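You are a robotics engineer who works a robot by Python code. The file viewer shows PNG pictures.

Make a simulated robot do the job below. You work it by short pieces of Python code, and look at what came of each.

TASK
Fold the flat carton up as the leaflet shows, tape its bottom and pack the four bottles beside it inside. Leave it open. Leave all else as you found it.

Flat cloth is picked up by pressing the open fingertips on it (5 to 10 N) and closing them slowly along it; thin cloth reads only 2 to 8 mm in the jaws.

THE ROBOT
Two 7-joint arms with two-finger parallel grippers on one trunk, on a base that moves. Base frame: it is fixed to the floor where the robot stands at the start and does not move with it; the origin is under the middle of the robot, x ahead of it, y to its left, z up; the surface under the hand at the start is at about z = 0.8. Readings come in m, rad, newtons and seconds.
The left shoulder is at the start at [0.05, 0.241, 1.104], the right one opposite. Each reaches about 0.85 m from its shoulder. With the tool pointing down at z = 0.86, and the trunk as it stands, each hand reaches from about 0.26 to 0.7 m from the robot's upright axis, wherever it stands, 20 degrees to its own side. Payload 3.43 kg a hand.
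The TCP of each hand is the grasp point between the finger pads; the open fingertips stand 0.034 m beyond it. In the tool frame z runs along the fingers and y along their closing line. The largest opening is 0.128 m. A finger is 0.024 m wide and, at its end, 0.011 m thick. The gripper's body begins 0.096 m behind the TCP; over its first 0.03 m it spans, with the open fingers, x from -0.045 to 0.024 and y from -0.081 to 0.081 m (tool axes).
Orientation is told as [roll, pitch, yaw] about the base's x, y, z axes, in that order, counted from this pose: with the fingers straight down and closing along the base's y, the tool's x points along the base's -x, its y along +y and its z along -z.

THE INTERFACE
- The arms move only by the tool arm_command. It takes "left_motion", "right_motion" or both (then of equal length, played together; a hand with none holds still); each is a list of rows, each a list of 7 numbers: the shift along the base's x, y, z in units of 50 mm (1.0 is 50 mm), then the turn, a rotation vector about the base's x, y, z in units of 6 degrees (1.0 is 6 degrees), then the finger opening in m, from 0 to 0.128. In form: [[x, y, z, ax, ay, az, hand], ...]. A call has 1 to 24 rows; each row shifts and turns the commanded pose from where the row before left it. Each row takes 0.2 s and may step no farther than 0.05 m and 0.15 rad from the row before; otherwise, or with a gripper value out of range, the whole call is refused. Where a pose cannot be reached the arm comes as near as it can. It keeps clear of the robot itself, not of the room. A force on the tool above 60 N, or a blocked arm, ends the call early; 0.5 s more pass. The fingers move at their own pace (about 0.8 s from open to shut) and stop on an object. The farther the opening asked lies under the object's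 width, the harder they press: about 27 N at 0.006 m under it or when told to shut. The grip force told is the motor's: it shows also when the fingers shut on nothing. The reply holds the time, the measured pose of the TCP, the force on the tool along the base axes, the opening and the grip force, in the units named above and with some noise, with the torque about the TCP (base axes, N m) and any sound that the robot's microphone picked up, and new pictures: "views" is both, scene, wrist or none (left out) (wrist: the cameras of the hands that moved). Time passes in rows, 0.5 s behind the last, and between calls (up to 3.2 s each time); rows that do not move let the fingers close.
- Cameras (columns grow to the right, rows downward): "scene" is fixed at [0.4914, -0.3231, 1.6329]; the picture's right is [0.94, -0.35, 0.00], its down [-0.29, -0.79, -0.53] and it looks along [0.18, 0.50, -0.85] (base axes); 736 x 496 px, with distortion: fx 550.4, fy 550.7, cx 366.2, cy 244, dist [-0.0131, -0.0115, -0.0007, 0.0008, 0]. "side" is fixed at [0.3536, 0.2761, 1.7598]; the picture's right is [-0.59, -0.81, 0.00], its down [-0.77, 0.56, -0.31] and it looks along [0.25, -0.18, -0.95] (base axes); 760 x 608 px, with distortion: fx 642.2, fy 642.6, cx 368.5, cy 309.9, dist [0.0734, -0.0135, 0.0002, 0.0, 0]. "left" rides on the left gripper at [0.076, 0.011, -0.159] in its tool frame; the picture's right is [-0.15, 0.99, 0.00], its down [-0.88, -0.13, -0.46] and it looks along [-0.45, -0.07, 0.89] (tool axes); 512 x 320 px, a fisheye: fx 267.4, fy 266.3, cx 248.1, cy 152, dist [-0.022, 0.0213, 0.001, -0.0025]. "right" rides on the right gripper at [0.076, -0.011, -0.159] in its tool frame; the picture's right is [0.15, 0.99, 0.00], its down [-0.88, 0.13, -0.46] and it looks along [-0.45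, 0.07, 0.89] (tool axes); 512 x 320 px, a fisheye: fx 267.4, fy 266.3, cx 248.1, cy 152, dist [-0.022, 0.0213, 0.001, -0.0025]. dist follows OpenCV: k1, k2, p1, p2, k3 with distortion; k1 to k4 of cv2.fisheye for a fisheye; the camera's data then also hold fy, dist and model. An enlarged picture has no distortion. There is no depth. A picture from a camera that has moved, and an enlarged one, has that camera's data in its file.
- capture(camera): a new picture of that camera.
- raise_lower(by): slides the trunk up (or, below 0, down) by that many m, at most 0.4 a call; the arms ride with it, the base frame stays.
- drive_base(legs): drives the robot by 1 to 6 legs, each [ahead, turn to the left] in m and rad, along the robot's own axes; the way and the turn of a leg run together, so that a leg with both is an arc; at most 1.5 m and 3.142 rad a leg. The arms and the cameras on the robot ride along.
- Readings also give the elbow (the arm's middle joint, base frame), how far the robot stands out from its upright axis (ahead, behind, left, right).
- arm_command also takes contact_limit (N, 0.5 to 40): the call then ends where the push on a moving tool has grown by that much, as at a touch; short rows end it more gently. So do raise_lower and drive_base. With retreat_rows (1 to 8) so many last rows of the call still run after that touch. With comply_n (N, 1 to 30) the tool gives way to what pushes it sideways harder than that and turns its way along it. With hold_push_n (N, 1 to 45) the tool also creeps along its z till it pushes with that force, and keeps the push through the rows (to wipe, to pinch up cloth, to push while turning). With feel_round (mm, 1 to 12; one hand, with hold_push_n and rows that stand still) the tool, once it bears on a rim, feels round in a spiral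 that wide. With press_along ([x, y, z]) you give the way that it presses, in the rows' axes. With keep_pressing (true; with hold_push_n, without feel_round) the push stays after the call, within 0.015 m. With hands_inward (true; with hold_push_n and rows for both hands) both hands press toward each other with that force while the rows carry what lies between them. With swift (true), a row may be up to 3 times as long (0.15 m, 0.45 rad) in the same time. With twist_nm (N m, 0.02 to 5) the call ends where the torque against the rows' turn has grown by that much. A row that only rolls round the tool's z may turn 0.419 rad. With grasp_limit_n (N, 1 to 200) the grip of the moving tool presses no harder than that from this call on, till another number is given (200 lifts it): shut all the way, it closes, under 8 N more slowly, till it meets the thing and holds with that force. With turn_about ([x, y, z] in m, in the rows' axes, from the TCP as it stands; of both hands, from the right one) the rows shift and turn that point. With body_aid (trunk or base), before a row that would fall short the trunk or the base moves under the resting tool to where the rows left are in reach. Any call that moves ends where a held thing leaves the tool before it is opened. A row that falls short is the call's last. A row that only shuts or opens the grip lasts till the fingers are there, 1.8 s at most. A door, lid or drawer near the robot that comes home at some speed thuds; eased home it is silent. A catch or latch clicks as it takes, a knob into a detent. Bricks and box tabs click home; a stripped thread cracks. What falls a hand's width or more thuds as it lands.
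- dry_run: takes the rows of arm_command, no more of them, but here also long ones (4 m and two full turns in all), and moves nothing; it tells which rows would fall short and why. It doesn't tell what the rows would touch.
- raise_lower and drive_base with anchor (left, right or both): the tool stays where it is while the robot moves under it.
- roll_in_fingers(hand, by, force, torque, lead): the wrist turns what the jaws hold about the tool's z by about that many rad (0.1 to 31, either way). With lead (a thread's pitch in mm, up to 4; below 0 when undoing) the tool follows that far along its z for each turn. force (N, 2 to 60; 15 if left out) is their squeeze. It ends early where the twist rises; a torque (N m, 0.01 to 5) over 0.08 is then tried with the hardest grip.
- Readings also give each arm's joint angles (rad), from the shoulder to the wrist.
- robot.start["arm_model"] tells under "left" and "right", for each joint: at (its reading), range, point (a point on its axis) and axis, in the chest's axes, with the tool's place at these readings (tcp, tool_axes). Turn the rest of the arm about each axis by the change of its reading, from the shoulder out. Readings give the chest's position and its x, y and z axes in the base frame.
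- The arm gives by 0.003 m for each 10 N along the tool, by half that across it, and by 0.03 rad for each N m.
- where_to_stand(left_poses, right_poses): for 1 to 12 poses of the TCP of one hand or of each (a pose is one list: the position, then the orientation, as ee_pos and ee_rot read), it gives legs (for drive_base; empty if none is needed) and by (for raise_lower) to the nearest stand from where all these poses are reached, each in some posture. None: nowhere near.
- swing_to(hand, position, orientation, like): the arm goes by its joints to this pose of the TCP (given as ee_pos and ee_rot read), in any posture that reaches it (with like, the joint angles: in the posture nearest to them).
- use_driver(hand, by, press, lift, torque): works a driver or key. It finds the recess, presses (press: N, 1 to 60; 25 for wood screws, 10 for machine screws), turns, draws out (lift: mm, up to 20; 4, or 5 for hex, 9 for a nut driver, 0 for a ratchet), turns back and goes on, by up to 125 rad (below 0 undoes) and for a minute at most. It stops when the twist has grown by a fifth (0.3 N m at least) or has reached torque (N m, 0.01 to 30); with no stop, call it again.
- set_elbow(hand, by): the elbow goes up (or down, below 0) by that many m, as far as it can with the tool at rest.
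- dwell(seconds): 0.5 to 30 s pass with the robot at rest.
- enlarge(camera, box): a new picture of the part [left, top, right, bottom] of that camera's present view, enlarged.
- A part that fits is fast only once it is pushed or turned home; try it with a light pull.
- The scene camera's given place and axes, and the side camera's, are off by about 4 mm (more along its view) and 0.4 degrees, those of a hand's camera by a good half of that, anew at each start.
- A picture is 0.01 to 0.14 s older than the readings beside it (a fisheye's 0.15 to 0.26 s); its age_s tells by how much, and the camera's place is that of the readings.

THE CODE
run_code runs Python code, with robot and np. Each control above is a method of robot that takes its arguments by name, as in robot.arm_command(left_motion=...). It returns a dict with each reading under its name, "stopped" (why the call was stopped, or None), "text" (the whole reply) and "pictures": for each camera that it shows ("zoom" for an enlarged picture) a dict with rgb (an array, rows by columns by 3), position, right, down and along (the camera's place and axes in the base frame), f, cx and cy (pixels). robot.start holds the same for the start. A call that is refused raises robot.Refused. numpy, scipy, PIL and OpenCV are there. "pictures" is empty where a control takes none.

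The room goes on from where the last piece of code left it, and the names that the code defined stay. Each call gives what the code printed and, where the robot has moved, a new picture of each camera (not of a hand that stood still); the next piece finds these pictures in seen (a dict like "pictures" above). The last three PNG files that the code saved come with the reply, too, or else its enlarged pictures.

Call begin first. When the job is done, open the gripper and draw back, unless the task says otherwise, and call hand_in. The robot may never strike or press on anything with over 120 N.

Request:
begin()

```text
The code runs in /workdir/runs/start0.
time: 0.0
left_ee_pos: [0.3573, 0.4164, 1.1066]
left_ee_rot: [-0.002, 0.001, -0.001]
left_wrist_force: [-0.5, -0.2, -0.1]
left_wrist_torque: [-0.01, 0.03, 0.02]
left_grip_width: 0.1284
left_gripper_force: 0.0
left_joint angles: [-0.045, 2.131, 0.387, 1.728, 2.187, -1.763, 0.344]
left_elbow: [0.0754, 0.4976, 1.274]
right_ee_pos: [0.3676, 0.059, 1.0586]
right_ee_rot: [0.0, 0.0, 0.0]
right_wrist_force: [0.8, -1.2, 0.0]
right_wrist_torque: [0.01, -0.03, 0.04]
right_grip_width: 0.1278
right_gripper_force: 0.0
right_joint angles: [1.775, -0.024, -1.175, 1.48, 1.754, -1.972, 1.583]
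right_elbow: [0.3494, -0.2173, 1.1758]
trunk travel left (down, up): [-0.275, 0.126]
robot x, y, heading: [-0.0012, -0.0, -0.001]
stands out: [0.419, 0.28, 0.57, 0.297]
chest position: [0.0001, 0.0006, 1.1029]
chest axes: [[1.0, 0.0, 0.0], [0.0, 1.0, 0.0], [0.0, 0.0, 1.0]]
at 0 s; pictures: scene, right, left, side
```

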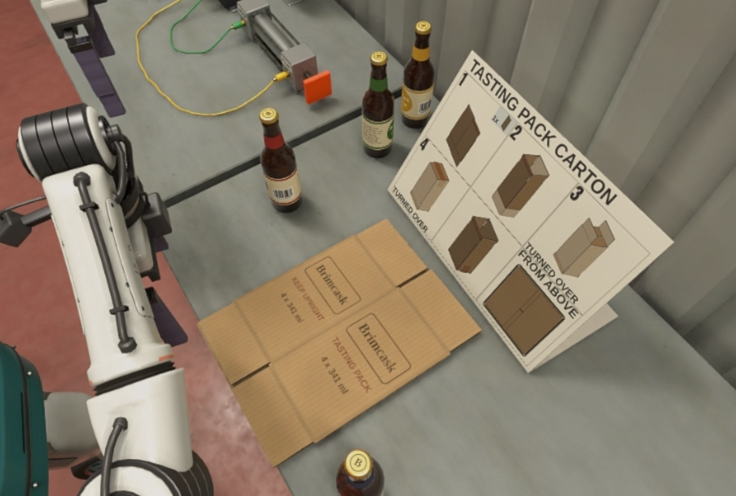

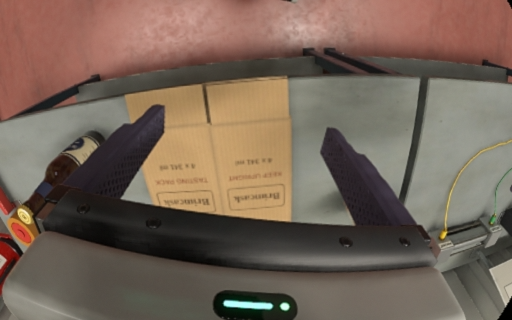

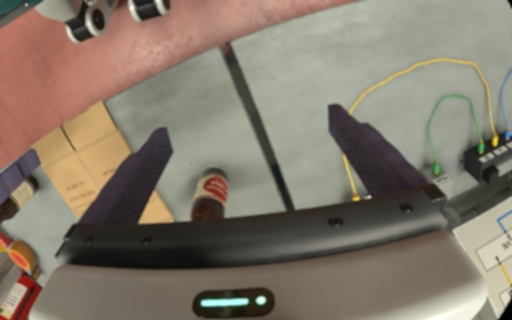

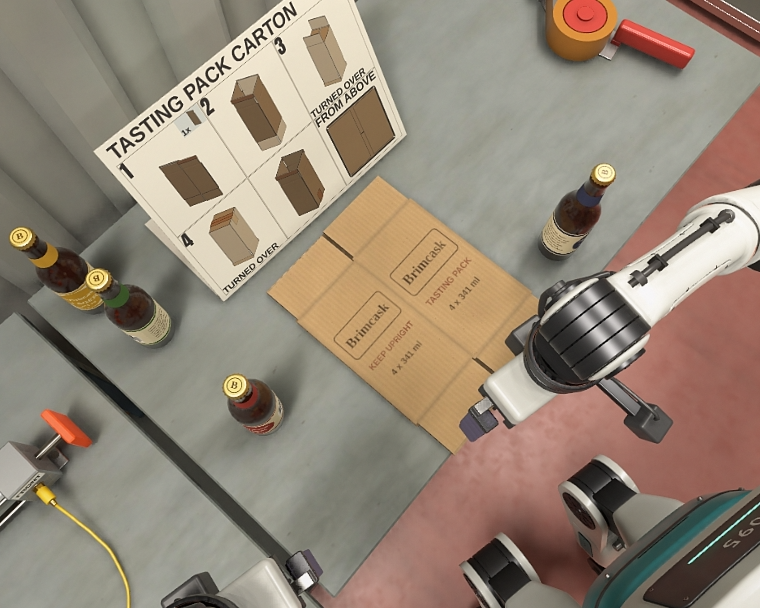

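```python
print(robot.start.keys())
print(robot.start["arm_model"])
from PIL import Image
def save(p,name): Image.fromarray(p['rgb']).save(name)
r=robot.enlarge(camera='scene',box=[380,40,690,380]); save(r['pictures']['zoom'],'a.png')
print({k:v for k,v in r['pictures']['zoom'].items() if k!='rgb'}, r['pictures']['zoom']['rgb'].shape)
r=robot.enlarge(camera='side',box=[90,0,420,310]); save(r['pictures']['zoom'],'b.png')
r=robot.enlarge(camera='side',box=[520,0,720,120]); save(r['pictures']['zoom'],'c.png')
```

```text
dict_keys(['stopped', 'text', 'time', 'left_ee_pos', 'left_ee_rot', 'left_wrist_force', 'left_wrist_torque', 'left_grip_width', 'left_gripper_force', 'left_joint angles', 'left_elbow', 'right_ee_pos', 'right_ee_rot', 'right_wrist_force', 'right_wrist_torque', 'right_grip_width', 'right_gripper_force', 'right_joint angles', 'right_elbow', 'trunk travel left (down, up)', 'robot x, y, heading', 'stands out', 'chest position', 'chest axes', 'pictures', 'arm_model'])
{'left': {'at': [-0.04555, 2.13105, 0.38729, 1.727, 2.18742, -1.76331, 0.34331], 'range': [[-1.15192, 2.96706], [-0.40143, 2.56563], [-2.56563, 2.56563], [0.03491, 2.51327], [-2.86234, 2.86234], [-2.00713, 2.00713], [-3.00197, 3.00197]], 'point': [[0.05, 0.1767, 0.0], [0.05, 0.2411, 0.0], [0.0523, 0.3199, 0.0494], [0.0763, 0.4997, 0.1701], [0.1684, 0.4842, 0.1999], [0.357, 0.4168, 0.2389], [0.357, 0.4168, 0.1839]], 'axis': [[0.0, -1.0, 0.0], [0.999, 0.0, -0.0455], [-0.0242, -0.8471, -0.5309], [0.3415, 0.4921, -0.8007], [-0.9244, 0.3301, -0.1914], [-0.3363, -0.9418, 0.0], [-0.0001, 0.0, 1.0]], 'slides': [False, False, False, False, False, False, False], 'tcp': [0.357, 0.4168, 0.0029], 'tool_axes': [[-1.0, -0.0003, -0.0001], [-0.0003, 1.0, 0.0], [0.0001, 0.0, -1.0]]}, 'right': {'at': [1.77517, -0.02426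, -1.17443, 1.47986, 1.7544, -1.9717, 1.58284], 'range': [[-1.15192, 2.96706], [-0.40143, 2.56563], [-2.56563, 2.56563], [0.03491, 2.51327], [-2.86234, 2.86234], [-2.00713, 2.00713], [-3.00197, 3.00197]], 'point': [[0.05, -0.1768, 0.0], [0.05, -0.2412, 0.0], [0.141, -0.2389, 0.0189], [0.3514, -0.2152, 0.0704], [0.3701, -0.128, 0.1112], [0.3679, 0.0598, 0.1909], [0.3679, 0.0598, 0.1359]], 'axis': [[0.0, -1.0, 0.0], [0.203, 0.0, -0.9792], [0.9789, 0.0242, 0.203], [-0.1781, -0.3859, 0.9052], [-0.0109, 0.9206, 0.3904], [0.9999, 0.0118, 0.0001], [0.0001, 0.0001, -1.0]], 'slides': [False, False, False, False, False, False, False], 'tcp': [0.3679, 0.0598, -0.0451], 'tool_axes': [[-1.0, 0.0003, -0.0001], [0.0003, 1.0, 0.0001], [0.0001, 0.0001, -1.0]]}}
{'position': array([ 0.4914, -0.3231,  1.6329]), 'right': array([ 0.938 , -0.3466,  0.    ]), 'down': array([-0.2937, -0.7949, -0.531 ]), 'along': array([ 0.184 ,  0.4981, -0.8474]), 'f': 802.5, 'cx': 182.1, 'cy': 299.3, 'age_s': 0.09} (499, 736, 3)
at 0 s; pictures: a.png, b.png, c.png
```

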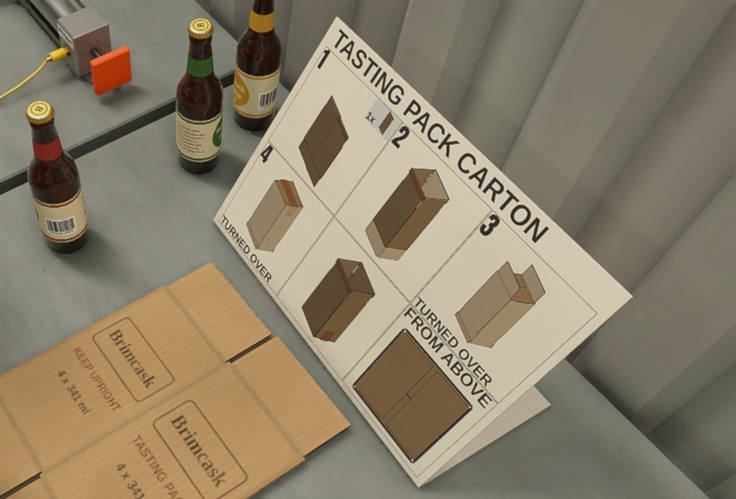

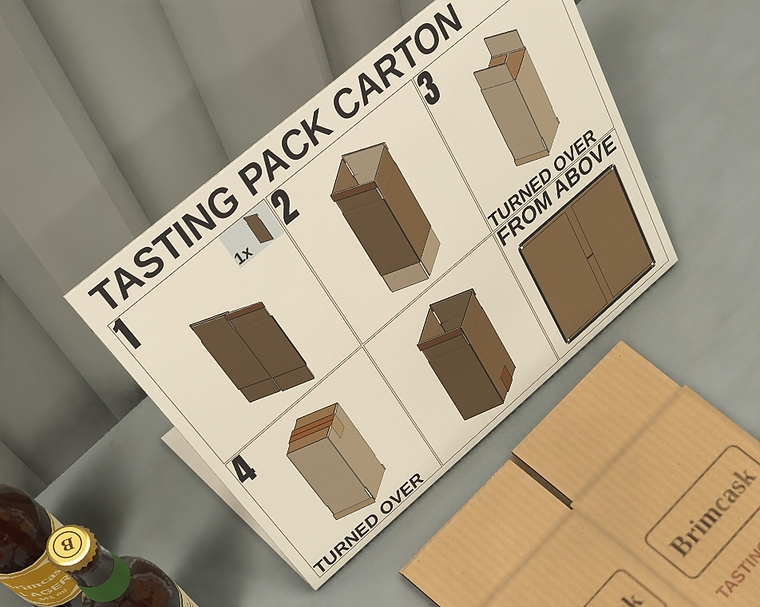

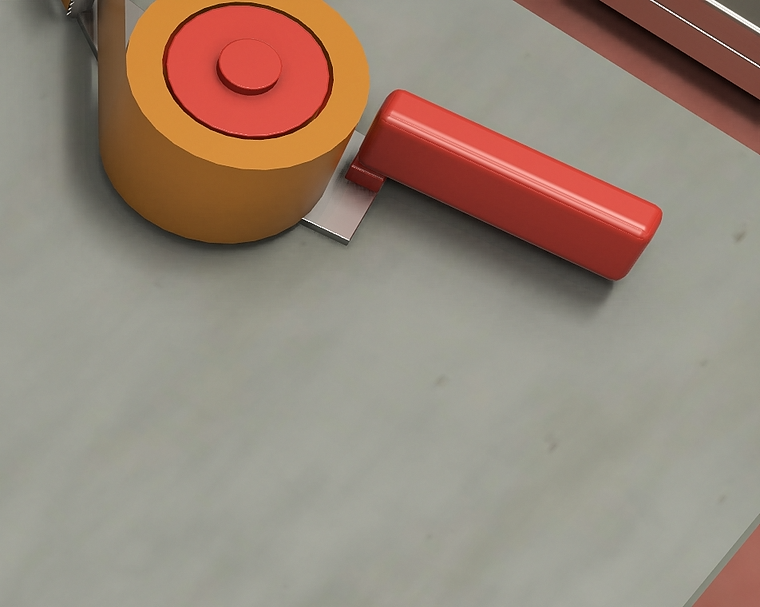

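```python
import cv2
S=robot.start['pictures']
for k in S: print(k,{a:b for a,b in S[k].items() if a!='rgb'})
def Z(cam,box,name=None):
    p=robot.enlarge(camera=cam,box=box)['pictures']['zoom']
    if name: save(p,name)
    return p
p=Z('side',[190,150,340,290],'a.png')
p=Z('side',[210,10,370,160],'b.png')
p=Z('scene',[400,140,520,290],'c.png')
```

```text
scene {'position': array([ 0.4914, -0.3231,  1.6329]), 'right': array([ 0.938 , -0.3466,  0.    ]), 'down': array([-0.2937, -0.7949, -0.531 ]), 'along': array([ 0.184 ,  0.4981, -0.8474]), 'f': 550.4, 'cx': 366.2, 'cy': 244.0, 'fy': 550.7, 'dist': array([-0.0131, -0.0115, -0.0007,  0.0008,  0.    ]), 'model': 'radial', 'age_s': 0.09}
right {'position': array([0.2922, 0.0488, 1.218 ]), 'right': array([-1.461e-01,  9.893e-01,  5.000e-04]), 'down': array([0.88  , 0.1298, 0.457 ]), 'along': array([ 0.452 ,  0.0672, -0.8894]), 'f': 267.4, 'cx': 248.1, 'cy': 152.0, 'fy': 266.3, 'dist': array([-0.022 ,  0.0213,  0.001 , -0.0025]), 'model': 'fisheye', 'age_s': 0.203}
left {'position': array([0.2799, 0.4268, 1.2651]), 'right': array([ 1.450e-01,  9.895e-01, -2.000e-04]), 'down': array([ 0.8811, -0.129 ,  0.4549]), 'along': array([ 0.4502, -0.0661, -0.8906]), 'f': 267.4, 'cx': 248.1, 'cy': 152.0, 'fy': 266.3, 'dist': array([-0.022 ,  0.0213,  0.001 , -0.0025]), 'model': 'fisheye', 'age_s': 0.242}
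side {'position': array([0.3536, 0.2761, 1.7598]), 'right': array([-0.5877, -0.8091,  0.    ]), 'down': array([-0.7689,  0.5585, -0.3114]), 'along': array([ 0.252 , -0.183 , -0.9503]), 'f': 642.2, 'cx': 368.5, 'cy': 309.9, 'fy': 642.6, 'dist': array([ 0.0734, -0.0135,  0.0002,  0.    ,  0.    ]), 'model': 'radial', 'age_s': 0.074}
at 0 s; pictures: a.png, b.png, c.png
```

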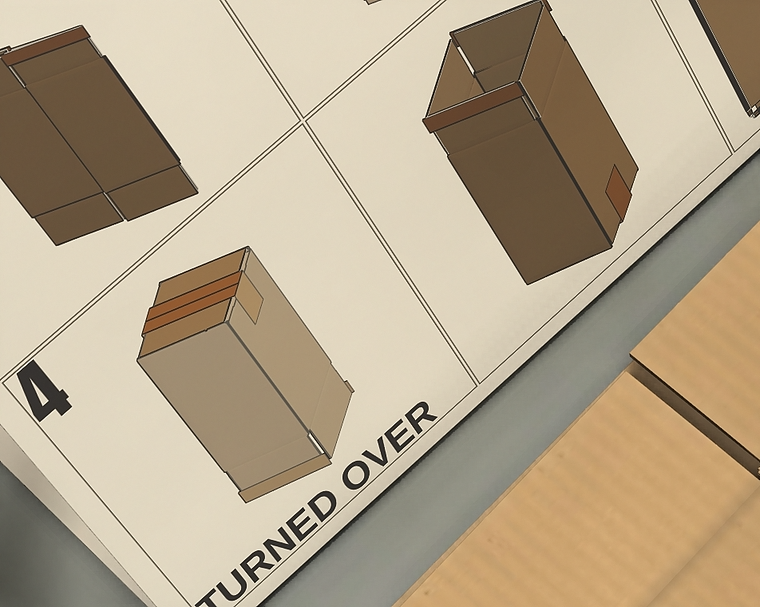

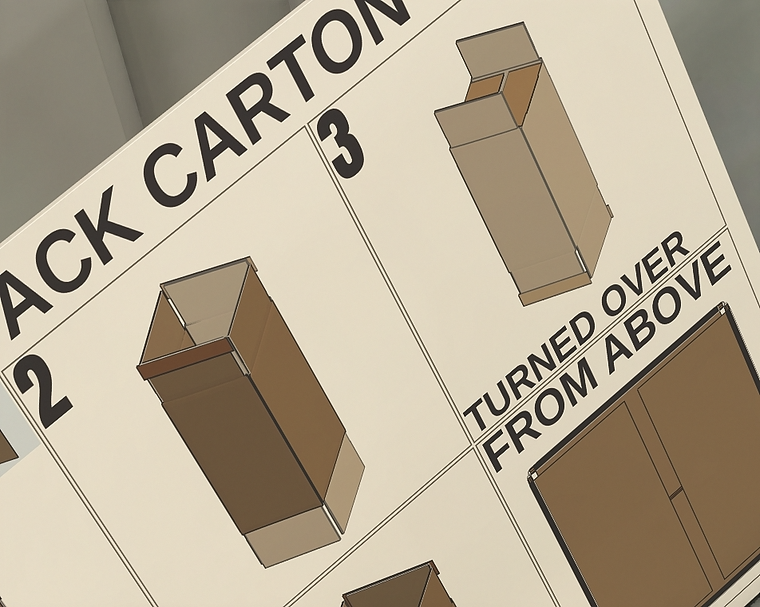

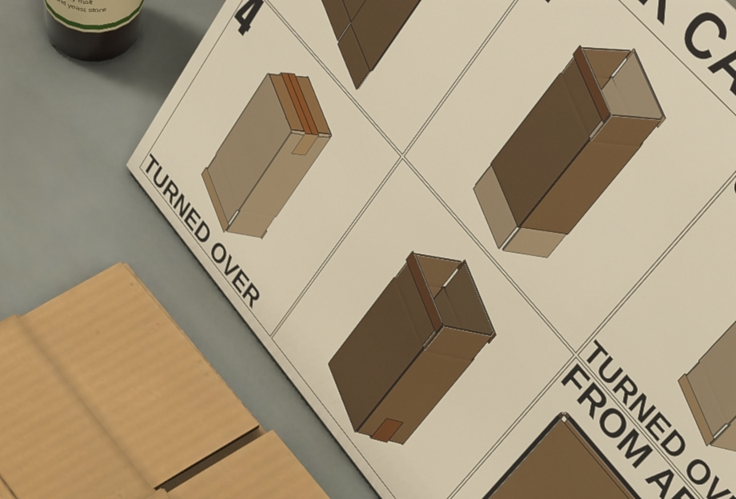

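```python
from scipy.spatial.transform import Rotation as Rot
np.set_printoptions(precision=4,suppress=True)
def Kof(p): return np.array([[p['f'],0,p['cx']],[0,p.get('fy',p['f']),p['cy']],[0,0,1.]])
def Rof(p): return np.array([p['right'],p['down'],p['along']])
def proj(p,P):
    P=np.atleast_2d(np.array(P,float)); c=(P-p['position'])@Rof(p).T
    K=Kof(p)
    if p.get('model')=='fisheye':
        r=np.hypot(c[:,0],c[:,1]); th=np.arctan2(r,c[:,2]); d=p['dist']
        td=th*(1+d[0]*th**2+d[1]*th**4+d[2]*th**6+d[3]*th**8)
        x=c[:,0]/np.maximum(r,1e-9)*td; y=c[:,1]/np.maximum(r,1e-9)*td
    else:
        x=c[:,0]/c[:,2]; y=c[:,1]/c[:,2]
        if 'dist' in p and p['dist'] is not None:
            k1,k2,p1,p2,k3=p['dist']; r2=x*x+y*y; f=1+k1*r2+k2*r2**2+k3*r2**3
            x,y=x*f+2*p1*x*y+p2*(r2+2*x*x), y*f+p1*(r2+2*y*y)+2*p2*x*y
    return np.stack([K[0,0]*x+K[0,2],K[1,1]*y+K[1,2]],1)
def ray(p,uv):
    uv=np.array(uv,float).reshape(1,1,2); K=Kof(p)
    if p.get('model')=='fisheye':
        x=(uv[0,0,0]-K[0,2])/K[0,0]; y=(uv[0,0,1]-K[1,2])/K[1,1]; td=np.hypot(x,y); th=td; d=p['dist']
        for i in range(30): th=td/(1+d[0]*th**2+d[1]*th**4+d[2]*th**6+d[3]*th**8)
        v=np.array([np.sin(th)*x/max(td,1e-9),np.sin(th)*y/max(td,1e-9),np.cos(th)])
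    else:
        n=cv2.undistortPoints(uv,K,np.array(p['dist'],float) if p.get('dist') is not None else None)[0,0]
        v=np.array([n[0],n[1],1.])
    v=v@Rof(p); return v/np.linalg.norm(v)
def onz(p,uv,z):
    d=ray(p,uv); return p['position']+d*(z-p['position'][2])/d[2]
def onplane(p,uv,P0,n):
    d=ray(p,uv); return p['position']+d*np.dot(np.array(P0)-p['position'],n)/np.dot(d,n)
def tri(*obs):
    A=np.zeros((3,3));b=np.zeros(3); L=[]
    for p,uv in obs:
        d=ray(p,uv); M=np.eye(3)-np.outer(d,d); A+=M; b+=M@p['position']; L.append((M,p['position']))
    X=np.linalg.solve(A,b); return X,[round(float(np.linalg.norm(M@(X-o))),4) for M,o in L]
def ortho(p,O,ex,ey,w,h,res=0.0005):
    u,v=np.meshgrid(np.arange(int(w/res))*res,np.arange(int(h/res))*res)
    P=np.array(O)+u.reshape(-1,1)*np.array(ex)+v.reshape(-1,1)*np.array(ey)
    q=proj(p,P).astype(np.float32)
    return cv2.remap(p['rgb'],q[:,0].reshape(u.shape),q[:,1].reshape(u.shape),cv2.INTER_CUBIC)
sc,sd=S['scene'],S['side']
pts={'TL':((472,50),(95,151)),'BL':((388,190),(225,301)),'BR':((530,373),(407,134)),
'c_far_left':((387,219),(267,293)),'c_far_right':((481,331),(379,176)),'c_near_left':((198,324),(454,455)),
'capred':((268,115),(235,385)),'capgreen':((379,58),(97,279)),'capyel':((423,27),(22,238)),'capblue':((358,463),(603,174)),
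'slot_far':((397,288),(354,260)),'slot_near':((270,364),(474,358))}
X={}
for k,(a,b) in pts.items():
    X[k],e=tri((sc,a),(sd,b)); print(k,X[k],e)
ex=X['BR']-X['BL']; W=np.linalg.norm(ex); ex/=W; ey=X['BL']-X['TL']; ey-=ex*ey.dot(ex); H=np.linalg.norm(ey); ey/=H
print(W,H)
tiles=[]
for j in range(2):
    row=[]
    for i in range(3):
        O=X['TL']+ex*(W*i/3-0.005)+ey*(0.03+(H-0.03)*j/2-0.005)
        w,h=W/3+0.01,(H-0.03)/2+0.01
        q=proj(sd,[O,O+ex*w,O+ey*h,O+ex*w+ey*h]); box=[max(0,int(q[:,0].min())),max(0,int(q[:,1].min())),int(q[:,0].max()),int(q[:,1].max())]
        p=Z('side',box); row.append(ortho(p,O,ex,ey,w,h,0.00025))
    tiles.append(np.hstack(row))
Image.fromarray(np.vstack(tiles)).save('a.png')
```

```text
TL [0.8971 0.292  1.0636] [0.0017, 0.0017]
BL [0.7528 0.2654 0.8004] [0.0002, 0.0002]
BR [ 0.8253 -0.1464  0.806 ] [0.0017, 0.0017]
c_far_left [0.7266 0.2047 0.7986] [0.0007, 0.0007]
c_far_right [ 0.785  -0.0584  0.8109] [0.0005, 0.0005]
c_near_left [0.3567 0.1204 0.7926] [0.0019, 0.0019]
capred [0.5656 0.313  1.0176] [0.0017, 0.0017]
capgreen [0.7748 0.3775 1.0175] [0.0021, 0.0021]
capyel [0.8746 0.4242 1.0196] [0.0015, 0.0015]
capblue [ 0.5212 -0.2161  1.0232] [0.0006, 0.0006]
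slot_far [0.6885 0.0621 0.807 ] [0.0006, 0.0006]
slot_near [0.4516 0.0077 0.8047] [0.0016, 0.0016]
0.418157263682274 0.3012967027432352
at 0 s; pictures: a.png
```

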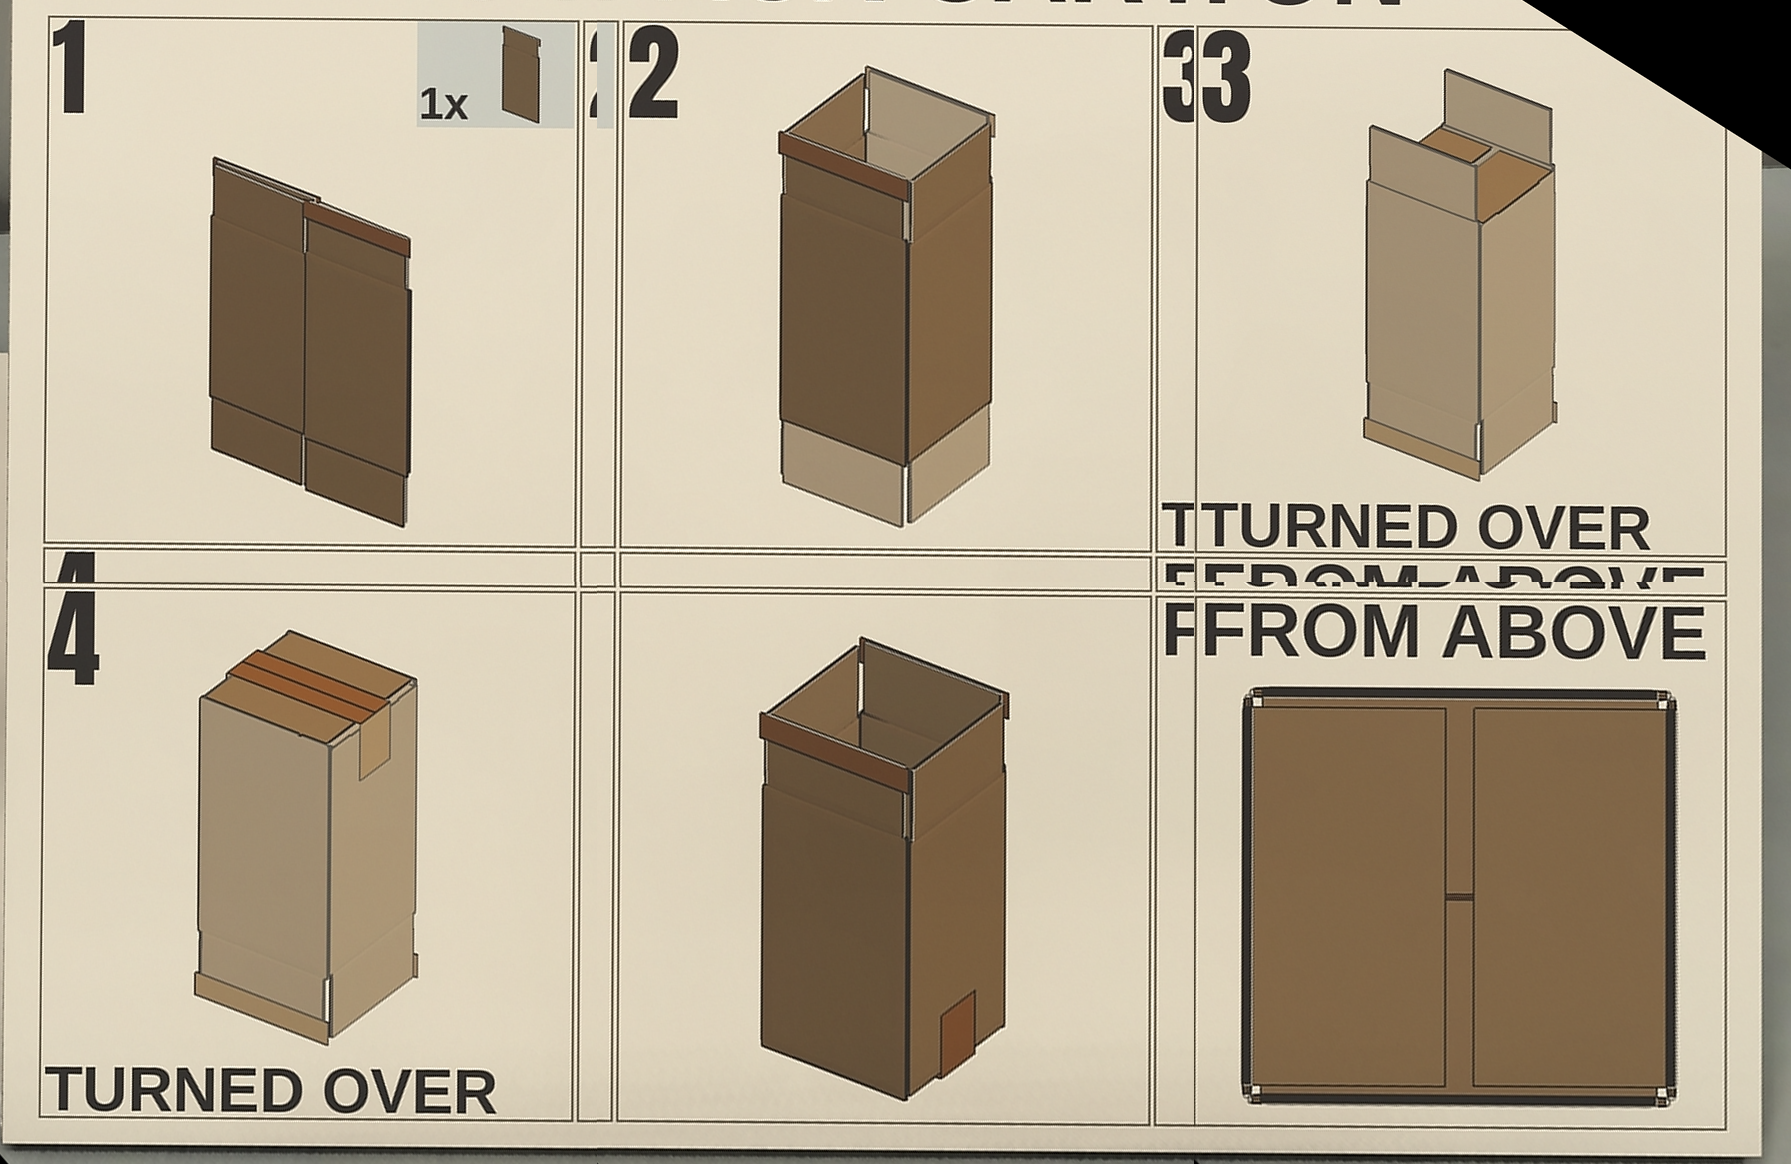

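```python
from PIL import ImageDraw
def topview(p,x0,x1,y0,y1,z,res=0.0006,grid=0.05):
    # picture up = +x, left = +y
    im=ortho(p,[x1,y1,z],[0,-1,0],[-1,0,0],y1-y0,x1-x0,res)
    I=Image.fromarray(im); d=ImageDraw.Draw(I)
    for x in np.arange(np.ceil(x0/grid)*grid,x1,grid):
        for y in np.arange(np.ceil(y0/grid)*grid,y1,grid):
            u,v=(y1-y)/res,(x1-x)/res; d.line([u-3,v,u+3,v],fill=(0,0,255)); d.line([u,v-3,u,v+3],fill=(0,0,255))
        d.text((0,(x1-x)/res),'%.2f'%x,fill=(255,255,0))
    for y in np.arange(np.ceil(y0/grid)*grid,y1,grid): d.text(((y1-y)/res,0),'%.2f'%y,fill=(255,255,0))
    return I
p=Z('scene',[180,200,500,490]); topview(p,0.3,0.85,-0.25,0.3,0.808).save('a.png')
p2=Z('side',[250,160,560,470]); topview(p2,0.3,0.85,-0.25,0.3,0.808).save('b.png')
topview(sd,0.1,1.2,-0.9,0.7,0.8,0.0015,0.1).save('c.png')
```

```text
at 0 s; pictures: a.png, b.png, c.png
```

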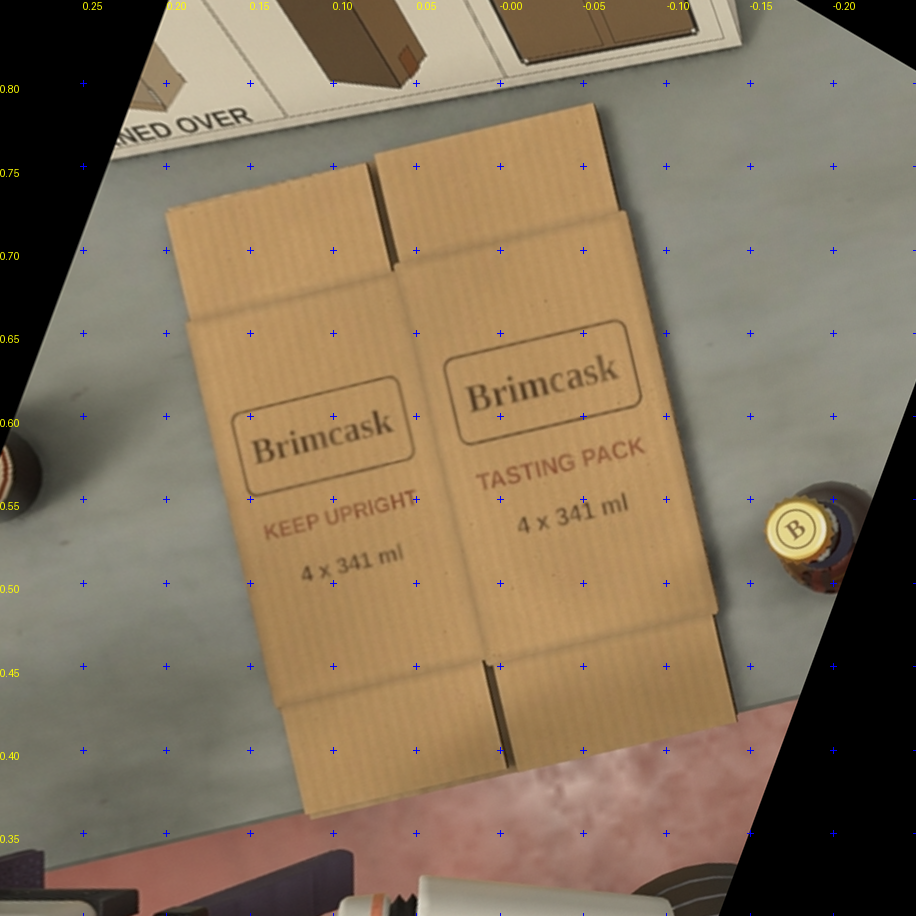

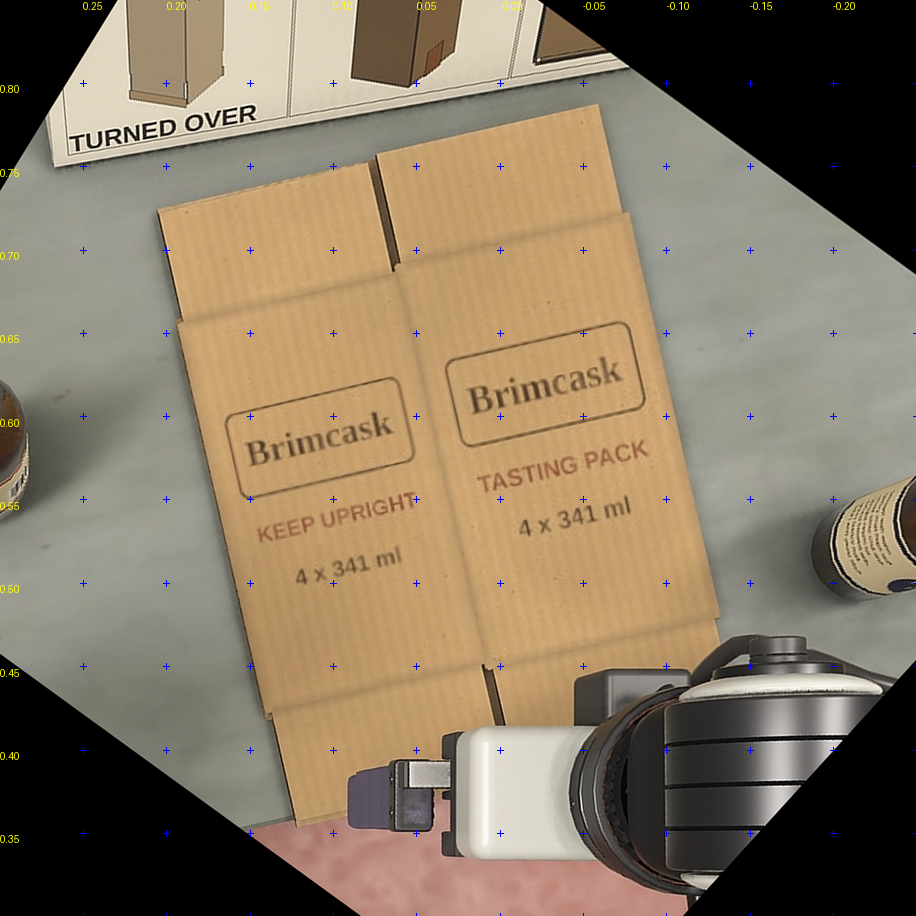

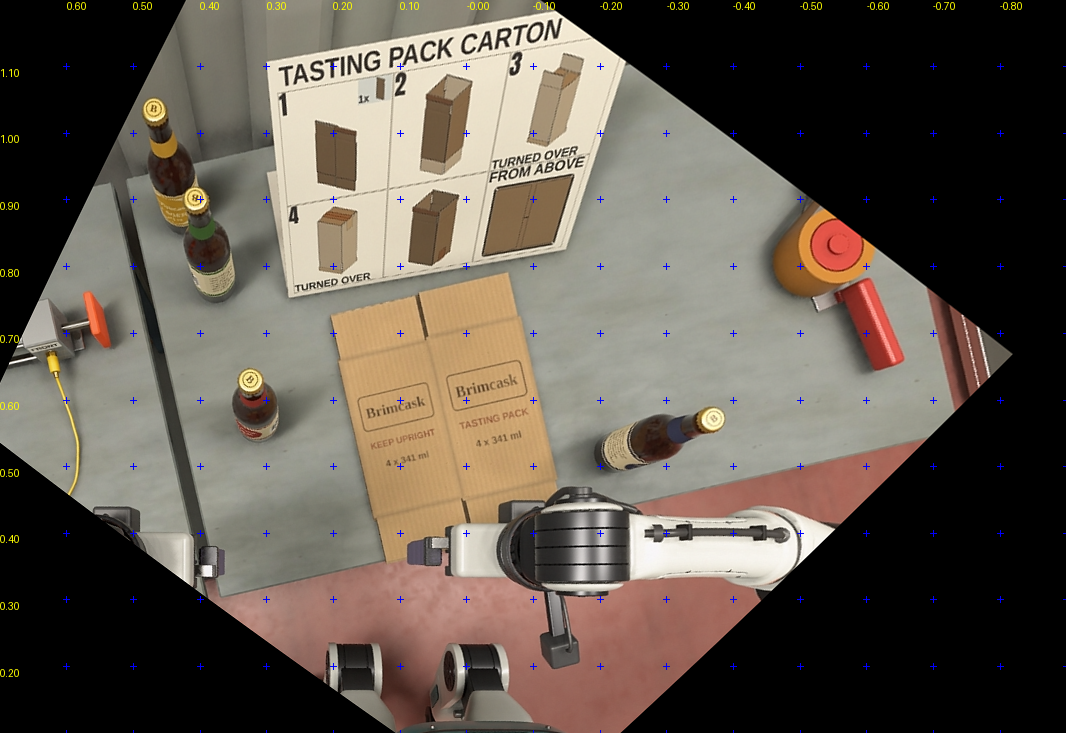

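```python
import time
R0=np.diag([-1.,1,-1])
def Rm(rpy): return Rot.from_euler('xyz',rpy).as_matrix()@R0
def rpy(R): return Rot.from_matrix(R@R0.T).as_euler('xyz')
def Rax(ax,deg): ax=np.array(ax,float); return Rot.from_rotvec(ax/np.linalg.norm(ax)*np.radians(deg)).as_matrix()
def Rzy(z,y):
    z=np.array(z,float); z/=np.linalg.norm(z); y=np.array(y,float); y-=z*y.dot(z); y/=np.linalg.norm(y); return np.stack([np.cross(y,z),y,z],1)
ST={'r':robot.start}
GR={'left':0.128,'right':0.128}
def upd(r):
    if 'left_ee_pos' in r: ST['r']=r
    return r
def pose(h): r=ST['r']; return np.array(r[h+'_ee_pos']),Rm(r[h+'_ee_rot'])
TH=np.radians(12.6); RT=Rax([0,0,1],12.6)
U,V,Zv=RT[:,0],RT[:,1],RT[:,2]
def T(u,v,z): return RT@np.array([u,v,z],float)
def toT(p): return np.array(p)@RT
def show(hs=('left','right')):
    r=ST['r']
    if isinstance(hs,str): hs=[hs]
    for h in hs:
        p,R=pose(h)
        print(h,'T',toT(p),'z',toT(R[:,2]).round(2),'y',toT(R[:,1]).round(2),'F',toT(r[h+'_wrist_force']).round(1),'M',toT(r[h+'_wrist_torque']).round(2),'w',r[h+'_grip_width'],'gf',r[h+'_gripper_force'],'q',np.round(r[h+'_joint angles'],2))
    if r.get('stopped'): print('STOPPED',r['stopped'])
def extra(r):
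    L=[l for l in r['text'].split('\n') if not l.startswith(('left_','right_','time:','trunk travel','robot x','stands out','chest '))]
    if L: print('  |',' / '.join(L))
def seg_rows(p0,Ra,p1,Rb,g,n):
    d=(np.array(p1)-p0)/n/0.05; w=Rot.from_matrix(Rb@Ra.T).as_rotvec()/n/np.radians(6)
    return [list(map(float,[*d,*w,g])) for i in range(n)]
def nrows(p0,Ra,p1,Rb,step,ast):
    return max(1,int(np.ceil(np.linalg.norm(np.array(p1)-p0)/step-1e-6)),int(np.ceil(np.linalg.norm(Rot.from_matrix(Rb@Ra.T).as_rotvec())/ast-1e-6)))
def send(rows,**kw):
    n=len(next(iter(rows.values())))
    for i in range(0,n,24):
        r=upd(robot.arm_command(**{h+'_motion':rows[h][i:i+24] for h in rows},**kw)); extra(r)
        for h in rows: GR[h]=rows[h][i:i+24][-1][6]
        if r['stopped']: print('STOPPED',r['stopped']); break
    return r
def path(h,wps,g=None,step=0.03,ast=0.1,hold=0,dry=False,**kw):
    p,R=pose(h); g=GR[h] if g is None else g; rows=[]
    for w in wps:
        p1=p if w[0] is None else np.array(w[0],float); R1=R if (len(w)<2 or w[1] is None) else w[1]
        if len(w)>2: g=w[2]
        rows+=seg_rows(p,R,p1,R1,g,nrows(p,R,p1,R1,step,ast)); p,R=p1,R1
    rows+=[[0,0,0,0,0,0,g]]*hold
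    if dry:
        print(robot.dry_run(**{h+'_motion':rows[:24]})['text']); return
    return send({h:rows},**kw)
def move(h,p=None,R=None,g=None,**kw): return path(h,[(p,R)],g,**kw)
def rel(h,du,dv,dz,**kw): return move(h,pose(h)[0]+T(du,dv,dz),**kw)
def grip(h,g,n=2,**kw): return send({h:[[0,0,0,0,0,0,g]]*n},**kw)
def cap(cam): return robot.capture(camera=cam)['pictures'][cam]
# own arm model
AM=robot.start['arm_model']
def fk(h,q,full=False):
    m=AM[h]; R=np.eye(3); t=np.zeros(3); pts=[];axs=[]
    for i in range(7):
        a=np.array(m['axis'][i]); a=a/np.linalg.norm(a); c=np.array(m['point'][i])
        pts.append(R@c+t); axs.append(R@a)
        th=q[i]-m['at'][i]; Kx=np.array([[0,-a[2],a[1]],[a[2],0,-a[0]],[-a[1],a[0],0]]); Ri=np.eye(3)+np.sin(th)*Kx+(1-np.cos(th))*Kx@Kx
        t=R@(c-Ri@c)+t; R=R@Ri
    p=R@np.array(m['tcp'])+t; Rt=R@np.array(m['tool_axes']).T
    return (p,Rt,np.array(pts),np.array(axs)) if full else (p,Rt)
def chest(): r=ST['r']; return np.array(r['chest position']),np.array(r['chest axes']).T
r=rel('right',0,0,0.14); show()
print(r['text'])
r=move('right',[0.48,-0.42,1.2],Rax([0,0,1],-30)@R0); show()
c,Rc=chest(); print(c+Rc@fk('right',r['right_joint angles'])[0],pose('right')[0])
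```

```text
  | right joints allow a turn about the tool's z of: [1.92, -4.189]
left T [0.4396 0.3284 1.1064] z [-0. -0. -1.] y [ 0.22  0.98 -0.  ] F [ 0.1 -0.5 -0.5] M [ 0.01  0.02 -0.01] w 0.1284 gf 0.1 q [-0.04  2.13  0.39  1.73  2.19 -1.76  0.34]
right T [ 0.3719 -0.0221  1.1992] z [ 0.  0. -1.] y [0.22 0.98 0.  ] F [-0.3 -0.4  0. ] M [-0.   -0.02 -0.01] w 0.1278 gf 0.0 q [ 2.33 -0.07 -1.49  1.04  2.25 -1.93  1.28]
time: 1.6
left_ee_pos: [0.3574, 0.4164, 1.1064]
left_ee_rot: [-0.002, 0.001, -0.001]
left_wrist_force: [0.2, -0.5, -0.5]
left_wrist_torque: [0.01, 0.02, -0.01]
left_grip_width: 0.1284
left_gripper_force: 0.1
left_joint angles: [-0.045, 2.131, 0.387, 1.728, 2.187, -1.763, 0.344]
left_elbow: [0.0754, 0.4976, 1.274]
right_ee_pos: [0.3678, 0.0596, 1.1992]
right_ee_rot: [0.0, 0.0, 0.0]
right_wrist_force: [-0.2, -0.5, 0.0]
right_wrist_torque: [0.0, -0.02, -0.01]
right_grip_width: 0.1278
right_gripper_force: 0.0
right_joint angles: [2.328, -0.068, -1.487, 1.045, 2.248, -1.934, 1.276]
right_elbow: [0.2744, -0.1982, 1.3156]
right joints allow a turn about the tool's z of: [1.92, -4.189]
trunk travel left (down, up): [-0.275, 0.126]
robot x, y, heading: [-0.0012, -0.0, -0.001]
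stands out: [0.413, 0.28, 0.57, 0.295]
chest position: [0.0001, 0.0006, 1.1031]
chest axes: [[1.0, 0.0, 0.0], [0.0, 1.0, 0.0], [0.0, 0.0, 1.0]]
  | right joints allow a turn about the tool's z of: [2.443, -3.491]
left T [0.4396 0.3285 1.1064] z [-0. -0. -1.] y [ 0.22  0.98 -0.  ] F [-0.5 -0.2  0.4] M [ 0.02 -0.    0.01] w 0.1284 gf 0.1 q [-0.04  2.13  0.39  1.73  2.18 -1.76  0.35]
right T [ 0.3751 -0.5143  1.1967] z [-0. -0. -1.] y [ 0.68  0.74 -0.  ] F [-0.6 -0.9 -0.5] M [-0.01  0.03  0.02] w 0.1278 gf 0.0 q [ 2.48  0.68 -2.2   0.87  2.08 -2.02  0.61]
[ 0.4803 -0.4202  1.1976] [ 0.4783 -0.4201  1.1967]
at 5 s; pictures: scene, right, side
```

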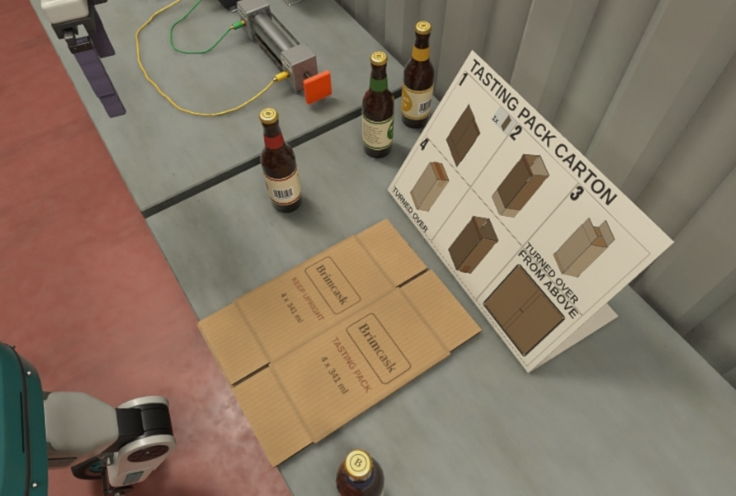

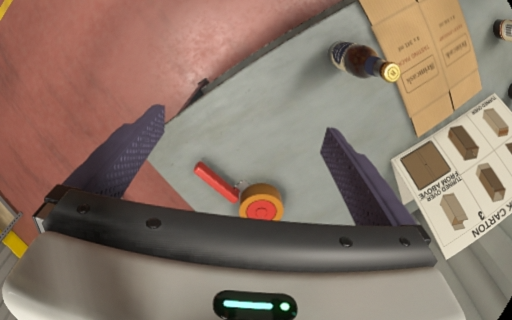

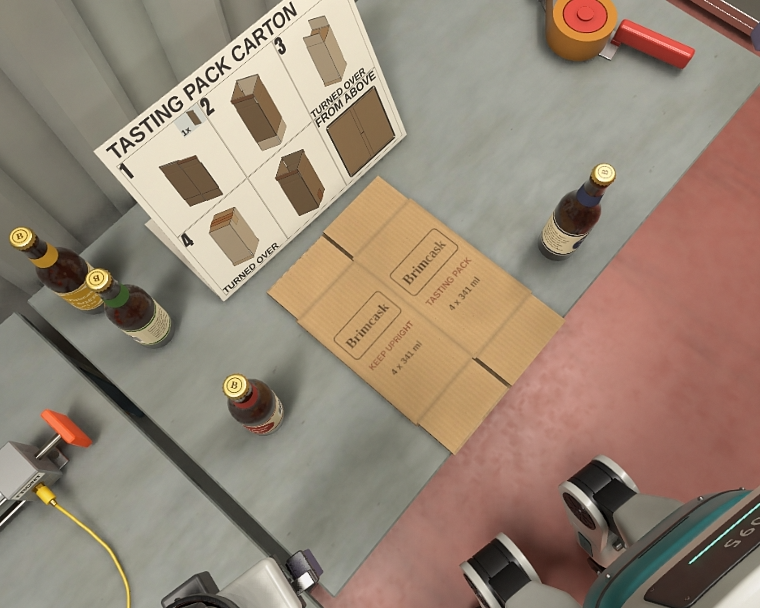

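```python
R=Rax([0,0,1],-25)@Rax([0,1,0],-25)@R0
r=move('right',[0.66,-0.50,1.05],R); show('right')
pr=cap('right'); print(proj(pr,[[0.76,-0.52,0.83]]))
def zoomat(cam,P,half,name=None,p=None):
    p=p or cap(cam); c=proj(p,[P])[0]; H,W=p['rgb'].shape[:2]; hh=half*H/W
    box=[int(max(0,c[0]-half)),int(max(0,c[1]-hh)),int(min(W,c[0]+half)),int(min(H,c[1]+hh))]
    return Z(cam,box,name)
g1=zoomat('right',[0.76,-0.55,0.83],130,'a.png')
```

```text
| right joints allow a turn about the tool's z of: [2.618, -3.316]
right T [ 0.5365 -0.6324  1.0529] z [ 0.34 -0.26 -0.91] y [0.61 0.79 0.  ] F [ 0.1 -0.1 -0.9] M [ 0.02 -0.   -0.04] w 0.1278 gf 0.0 q [ 2.06  0.68 -2.1   0.7   1.81 -1.32  0.39]
[[264.106   75.3907]]
at 8 s; pictures: scene, right, side, a.png
```

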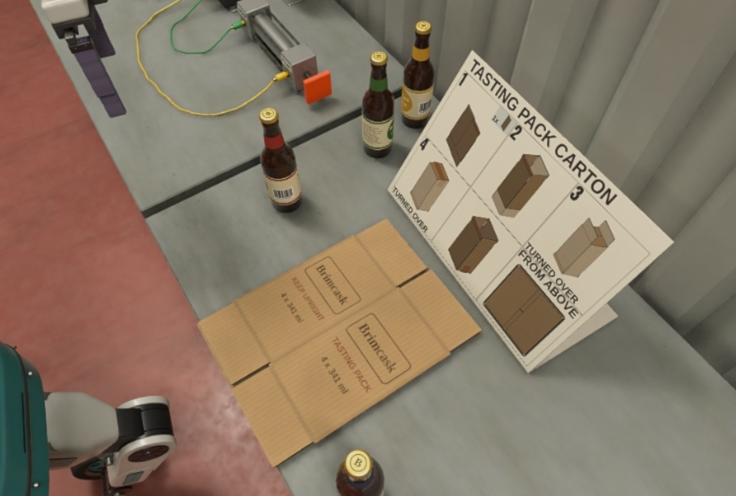

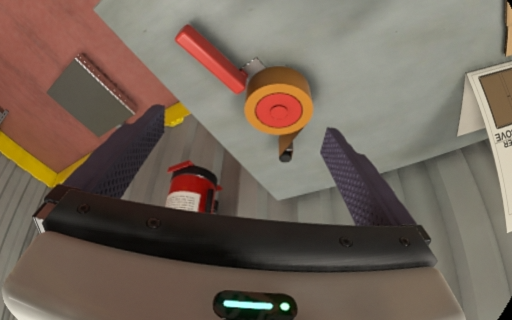

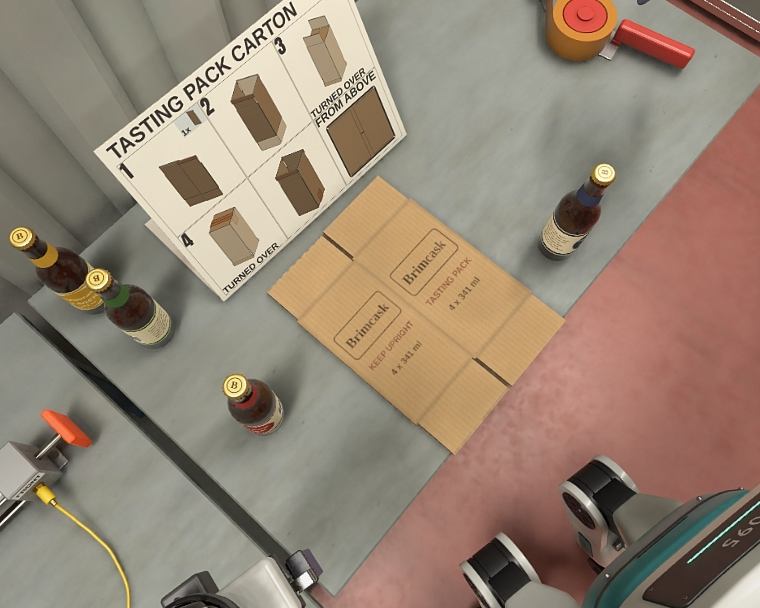

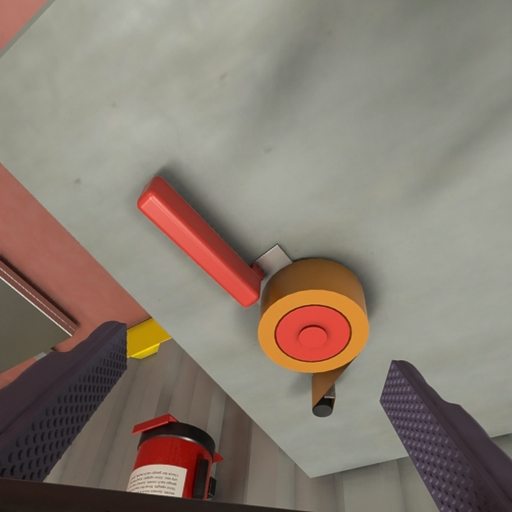

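```python
R=Rax([0,0,1],-100)@Rax([0,1,0],-50)@R0
r=path('right',[([0.45,-0.6,1.15],Rax([0,0,1],-50)@Rax([0,1,0],-40)@R0),([0.1,-0.8,1.12],R)]); show('right')
save(cap('right'),'a.png')
R=Rax([0,0,1],-150)@Rax([0,1,0],-60)@R0
r=move('right',[-0.3,-0.7,1.1],R); show('right')
```

```text
| right joints allow a turn about the tool's z of: [2.269, -4.363]
right T [-0.0765 -0.8036  1.1191] z [-0.3  -0.7  -0.65] y [ 0.92 -0.39  0.  ] F [-0.2 -0.1 -0.7] M [0.02 0.02 0.01] w 0.1278 gf 0.0 q [ 1.68  2.09 -1.05  1.73  0.73 -1.84  0.98]
  | right joints allow a turn about the tool's z of: [2.967, -3.491]
right T [-0.4455 -0.617   1.1002] z [-0.83 -0.25 -0.5 ] y [ 0.3  -0.95 -0.01] F [ 0.4 -0.6  0.8] M [ 0.01  0.03 -0.03] w 0.1278 gf 0.1 q [ 2.16  2.56 -0.92  1.8  -0.09 -1.9   0.61]
at 16 s; pictures: scene, right, side, a.png
```

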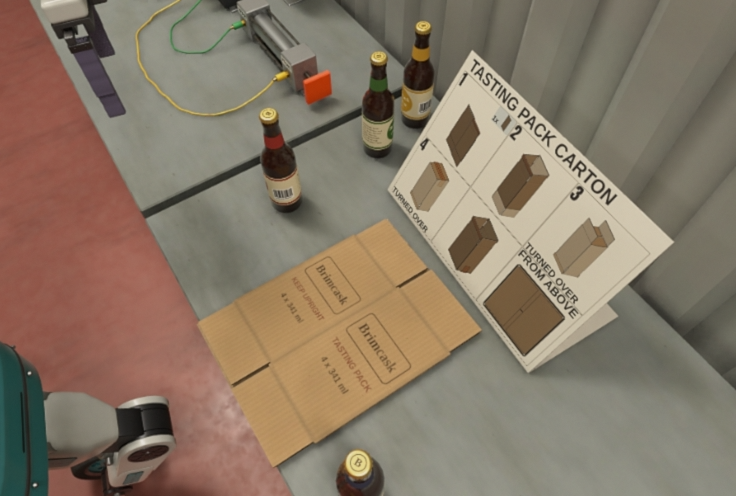

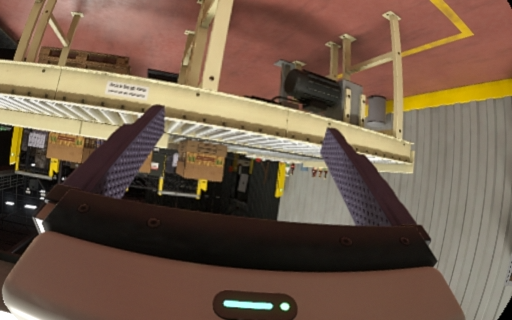

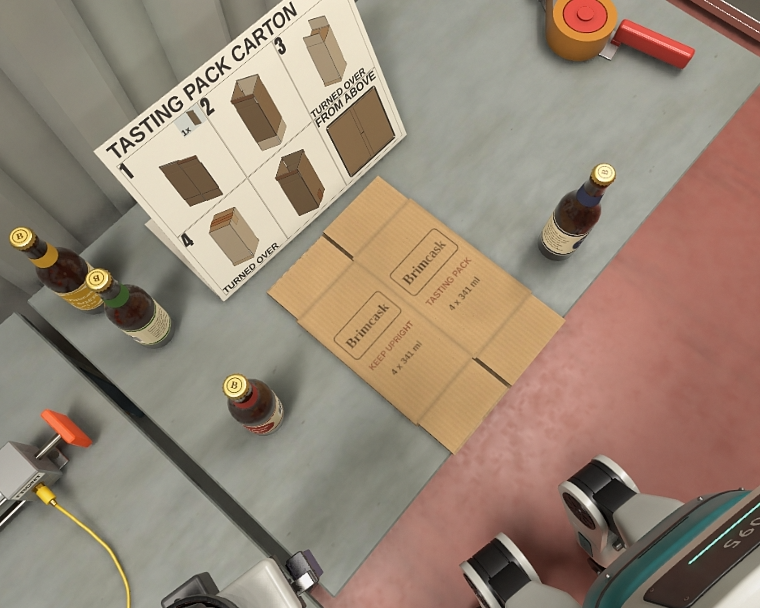

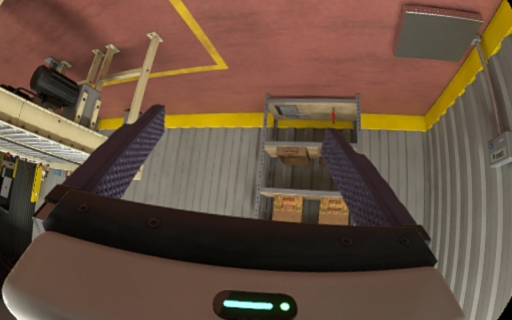

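```python
p=seen['right']
for uv in [(390,15),(347,37),(333,44),(190,32),(78,13)]: print(uv,toT(onz(p,uv,0)))
for uv in [(10,62),(120,72),(250,96),(400,140)]: print(uv,toT(onz(p,uv,0.7)))
r=path('right',[([0.1,-0.8,1.12],Rax([0,0,1],-100)@Rax([0,1,0],-50)@R0),([0.42,-0.5,1.15],Rax([0,0,1],-30)@Rax([0,1,0],-25)@R0),([0.42,-0.3,1.15],Rax([0,1,0],-20)@R0)]); show('right')
```

```text
(390, 15) [-1.271  -1.8163  0.    ]
(347, 37) [-1.7422 -1.8266  0.    ]
(333, 44) [-1.9241 -1.8254  0.    ]
(190, 32) [-2.4944 -0.7081  0.    ]
(78, 13) [-2.4848  0.3573  0.    ]
(10, 62) [-1.8369  0.469   0.7   ]
(120, 72) [-1.7487 -0.3121  0.7   ]
(250, 96) [-1.7234 -1.078   0.7   ]
(400, 140) [-1.8035 -2.6251  0.7   ]
  | right hand out of reach, approached as far as the arm can: row 8 (row 8: joint 1, 6 at its end (1 is at the shoulder); short by 0.011 m and 0.017 rad) / right joints allow a turn about the tool's z of: [2.793, -3.142]
  | right hand out of reach, approached as far as the arm can: row 1 (row 1: joint 1, 6 at its end (1 is at the shoulder); short by 0.029 m and 0.087 rad) / right joints allow a turn about the tool's z of: [2.793, -3.142]
right T [-0.2451 -0.7196  1.1089] z [-0.59 -0.58 -0.57] y [ 0.71 -0.7  -0.02] F [ 0.2  0.1 -0.5] M [ 0.01  0.02 -0.01] w 0.1278 gf 0.2 q [ 2.96  2.15 -1.4   1.93 -0.4  -2.01  0.12]
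at 19 s; pictures: scene, right, side
```

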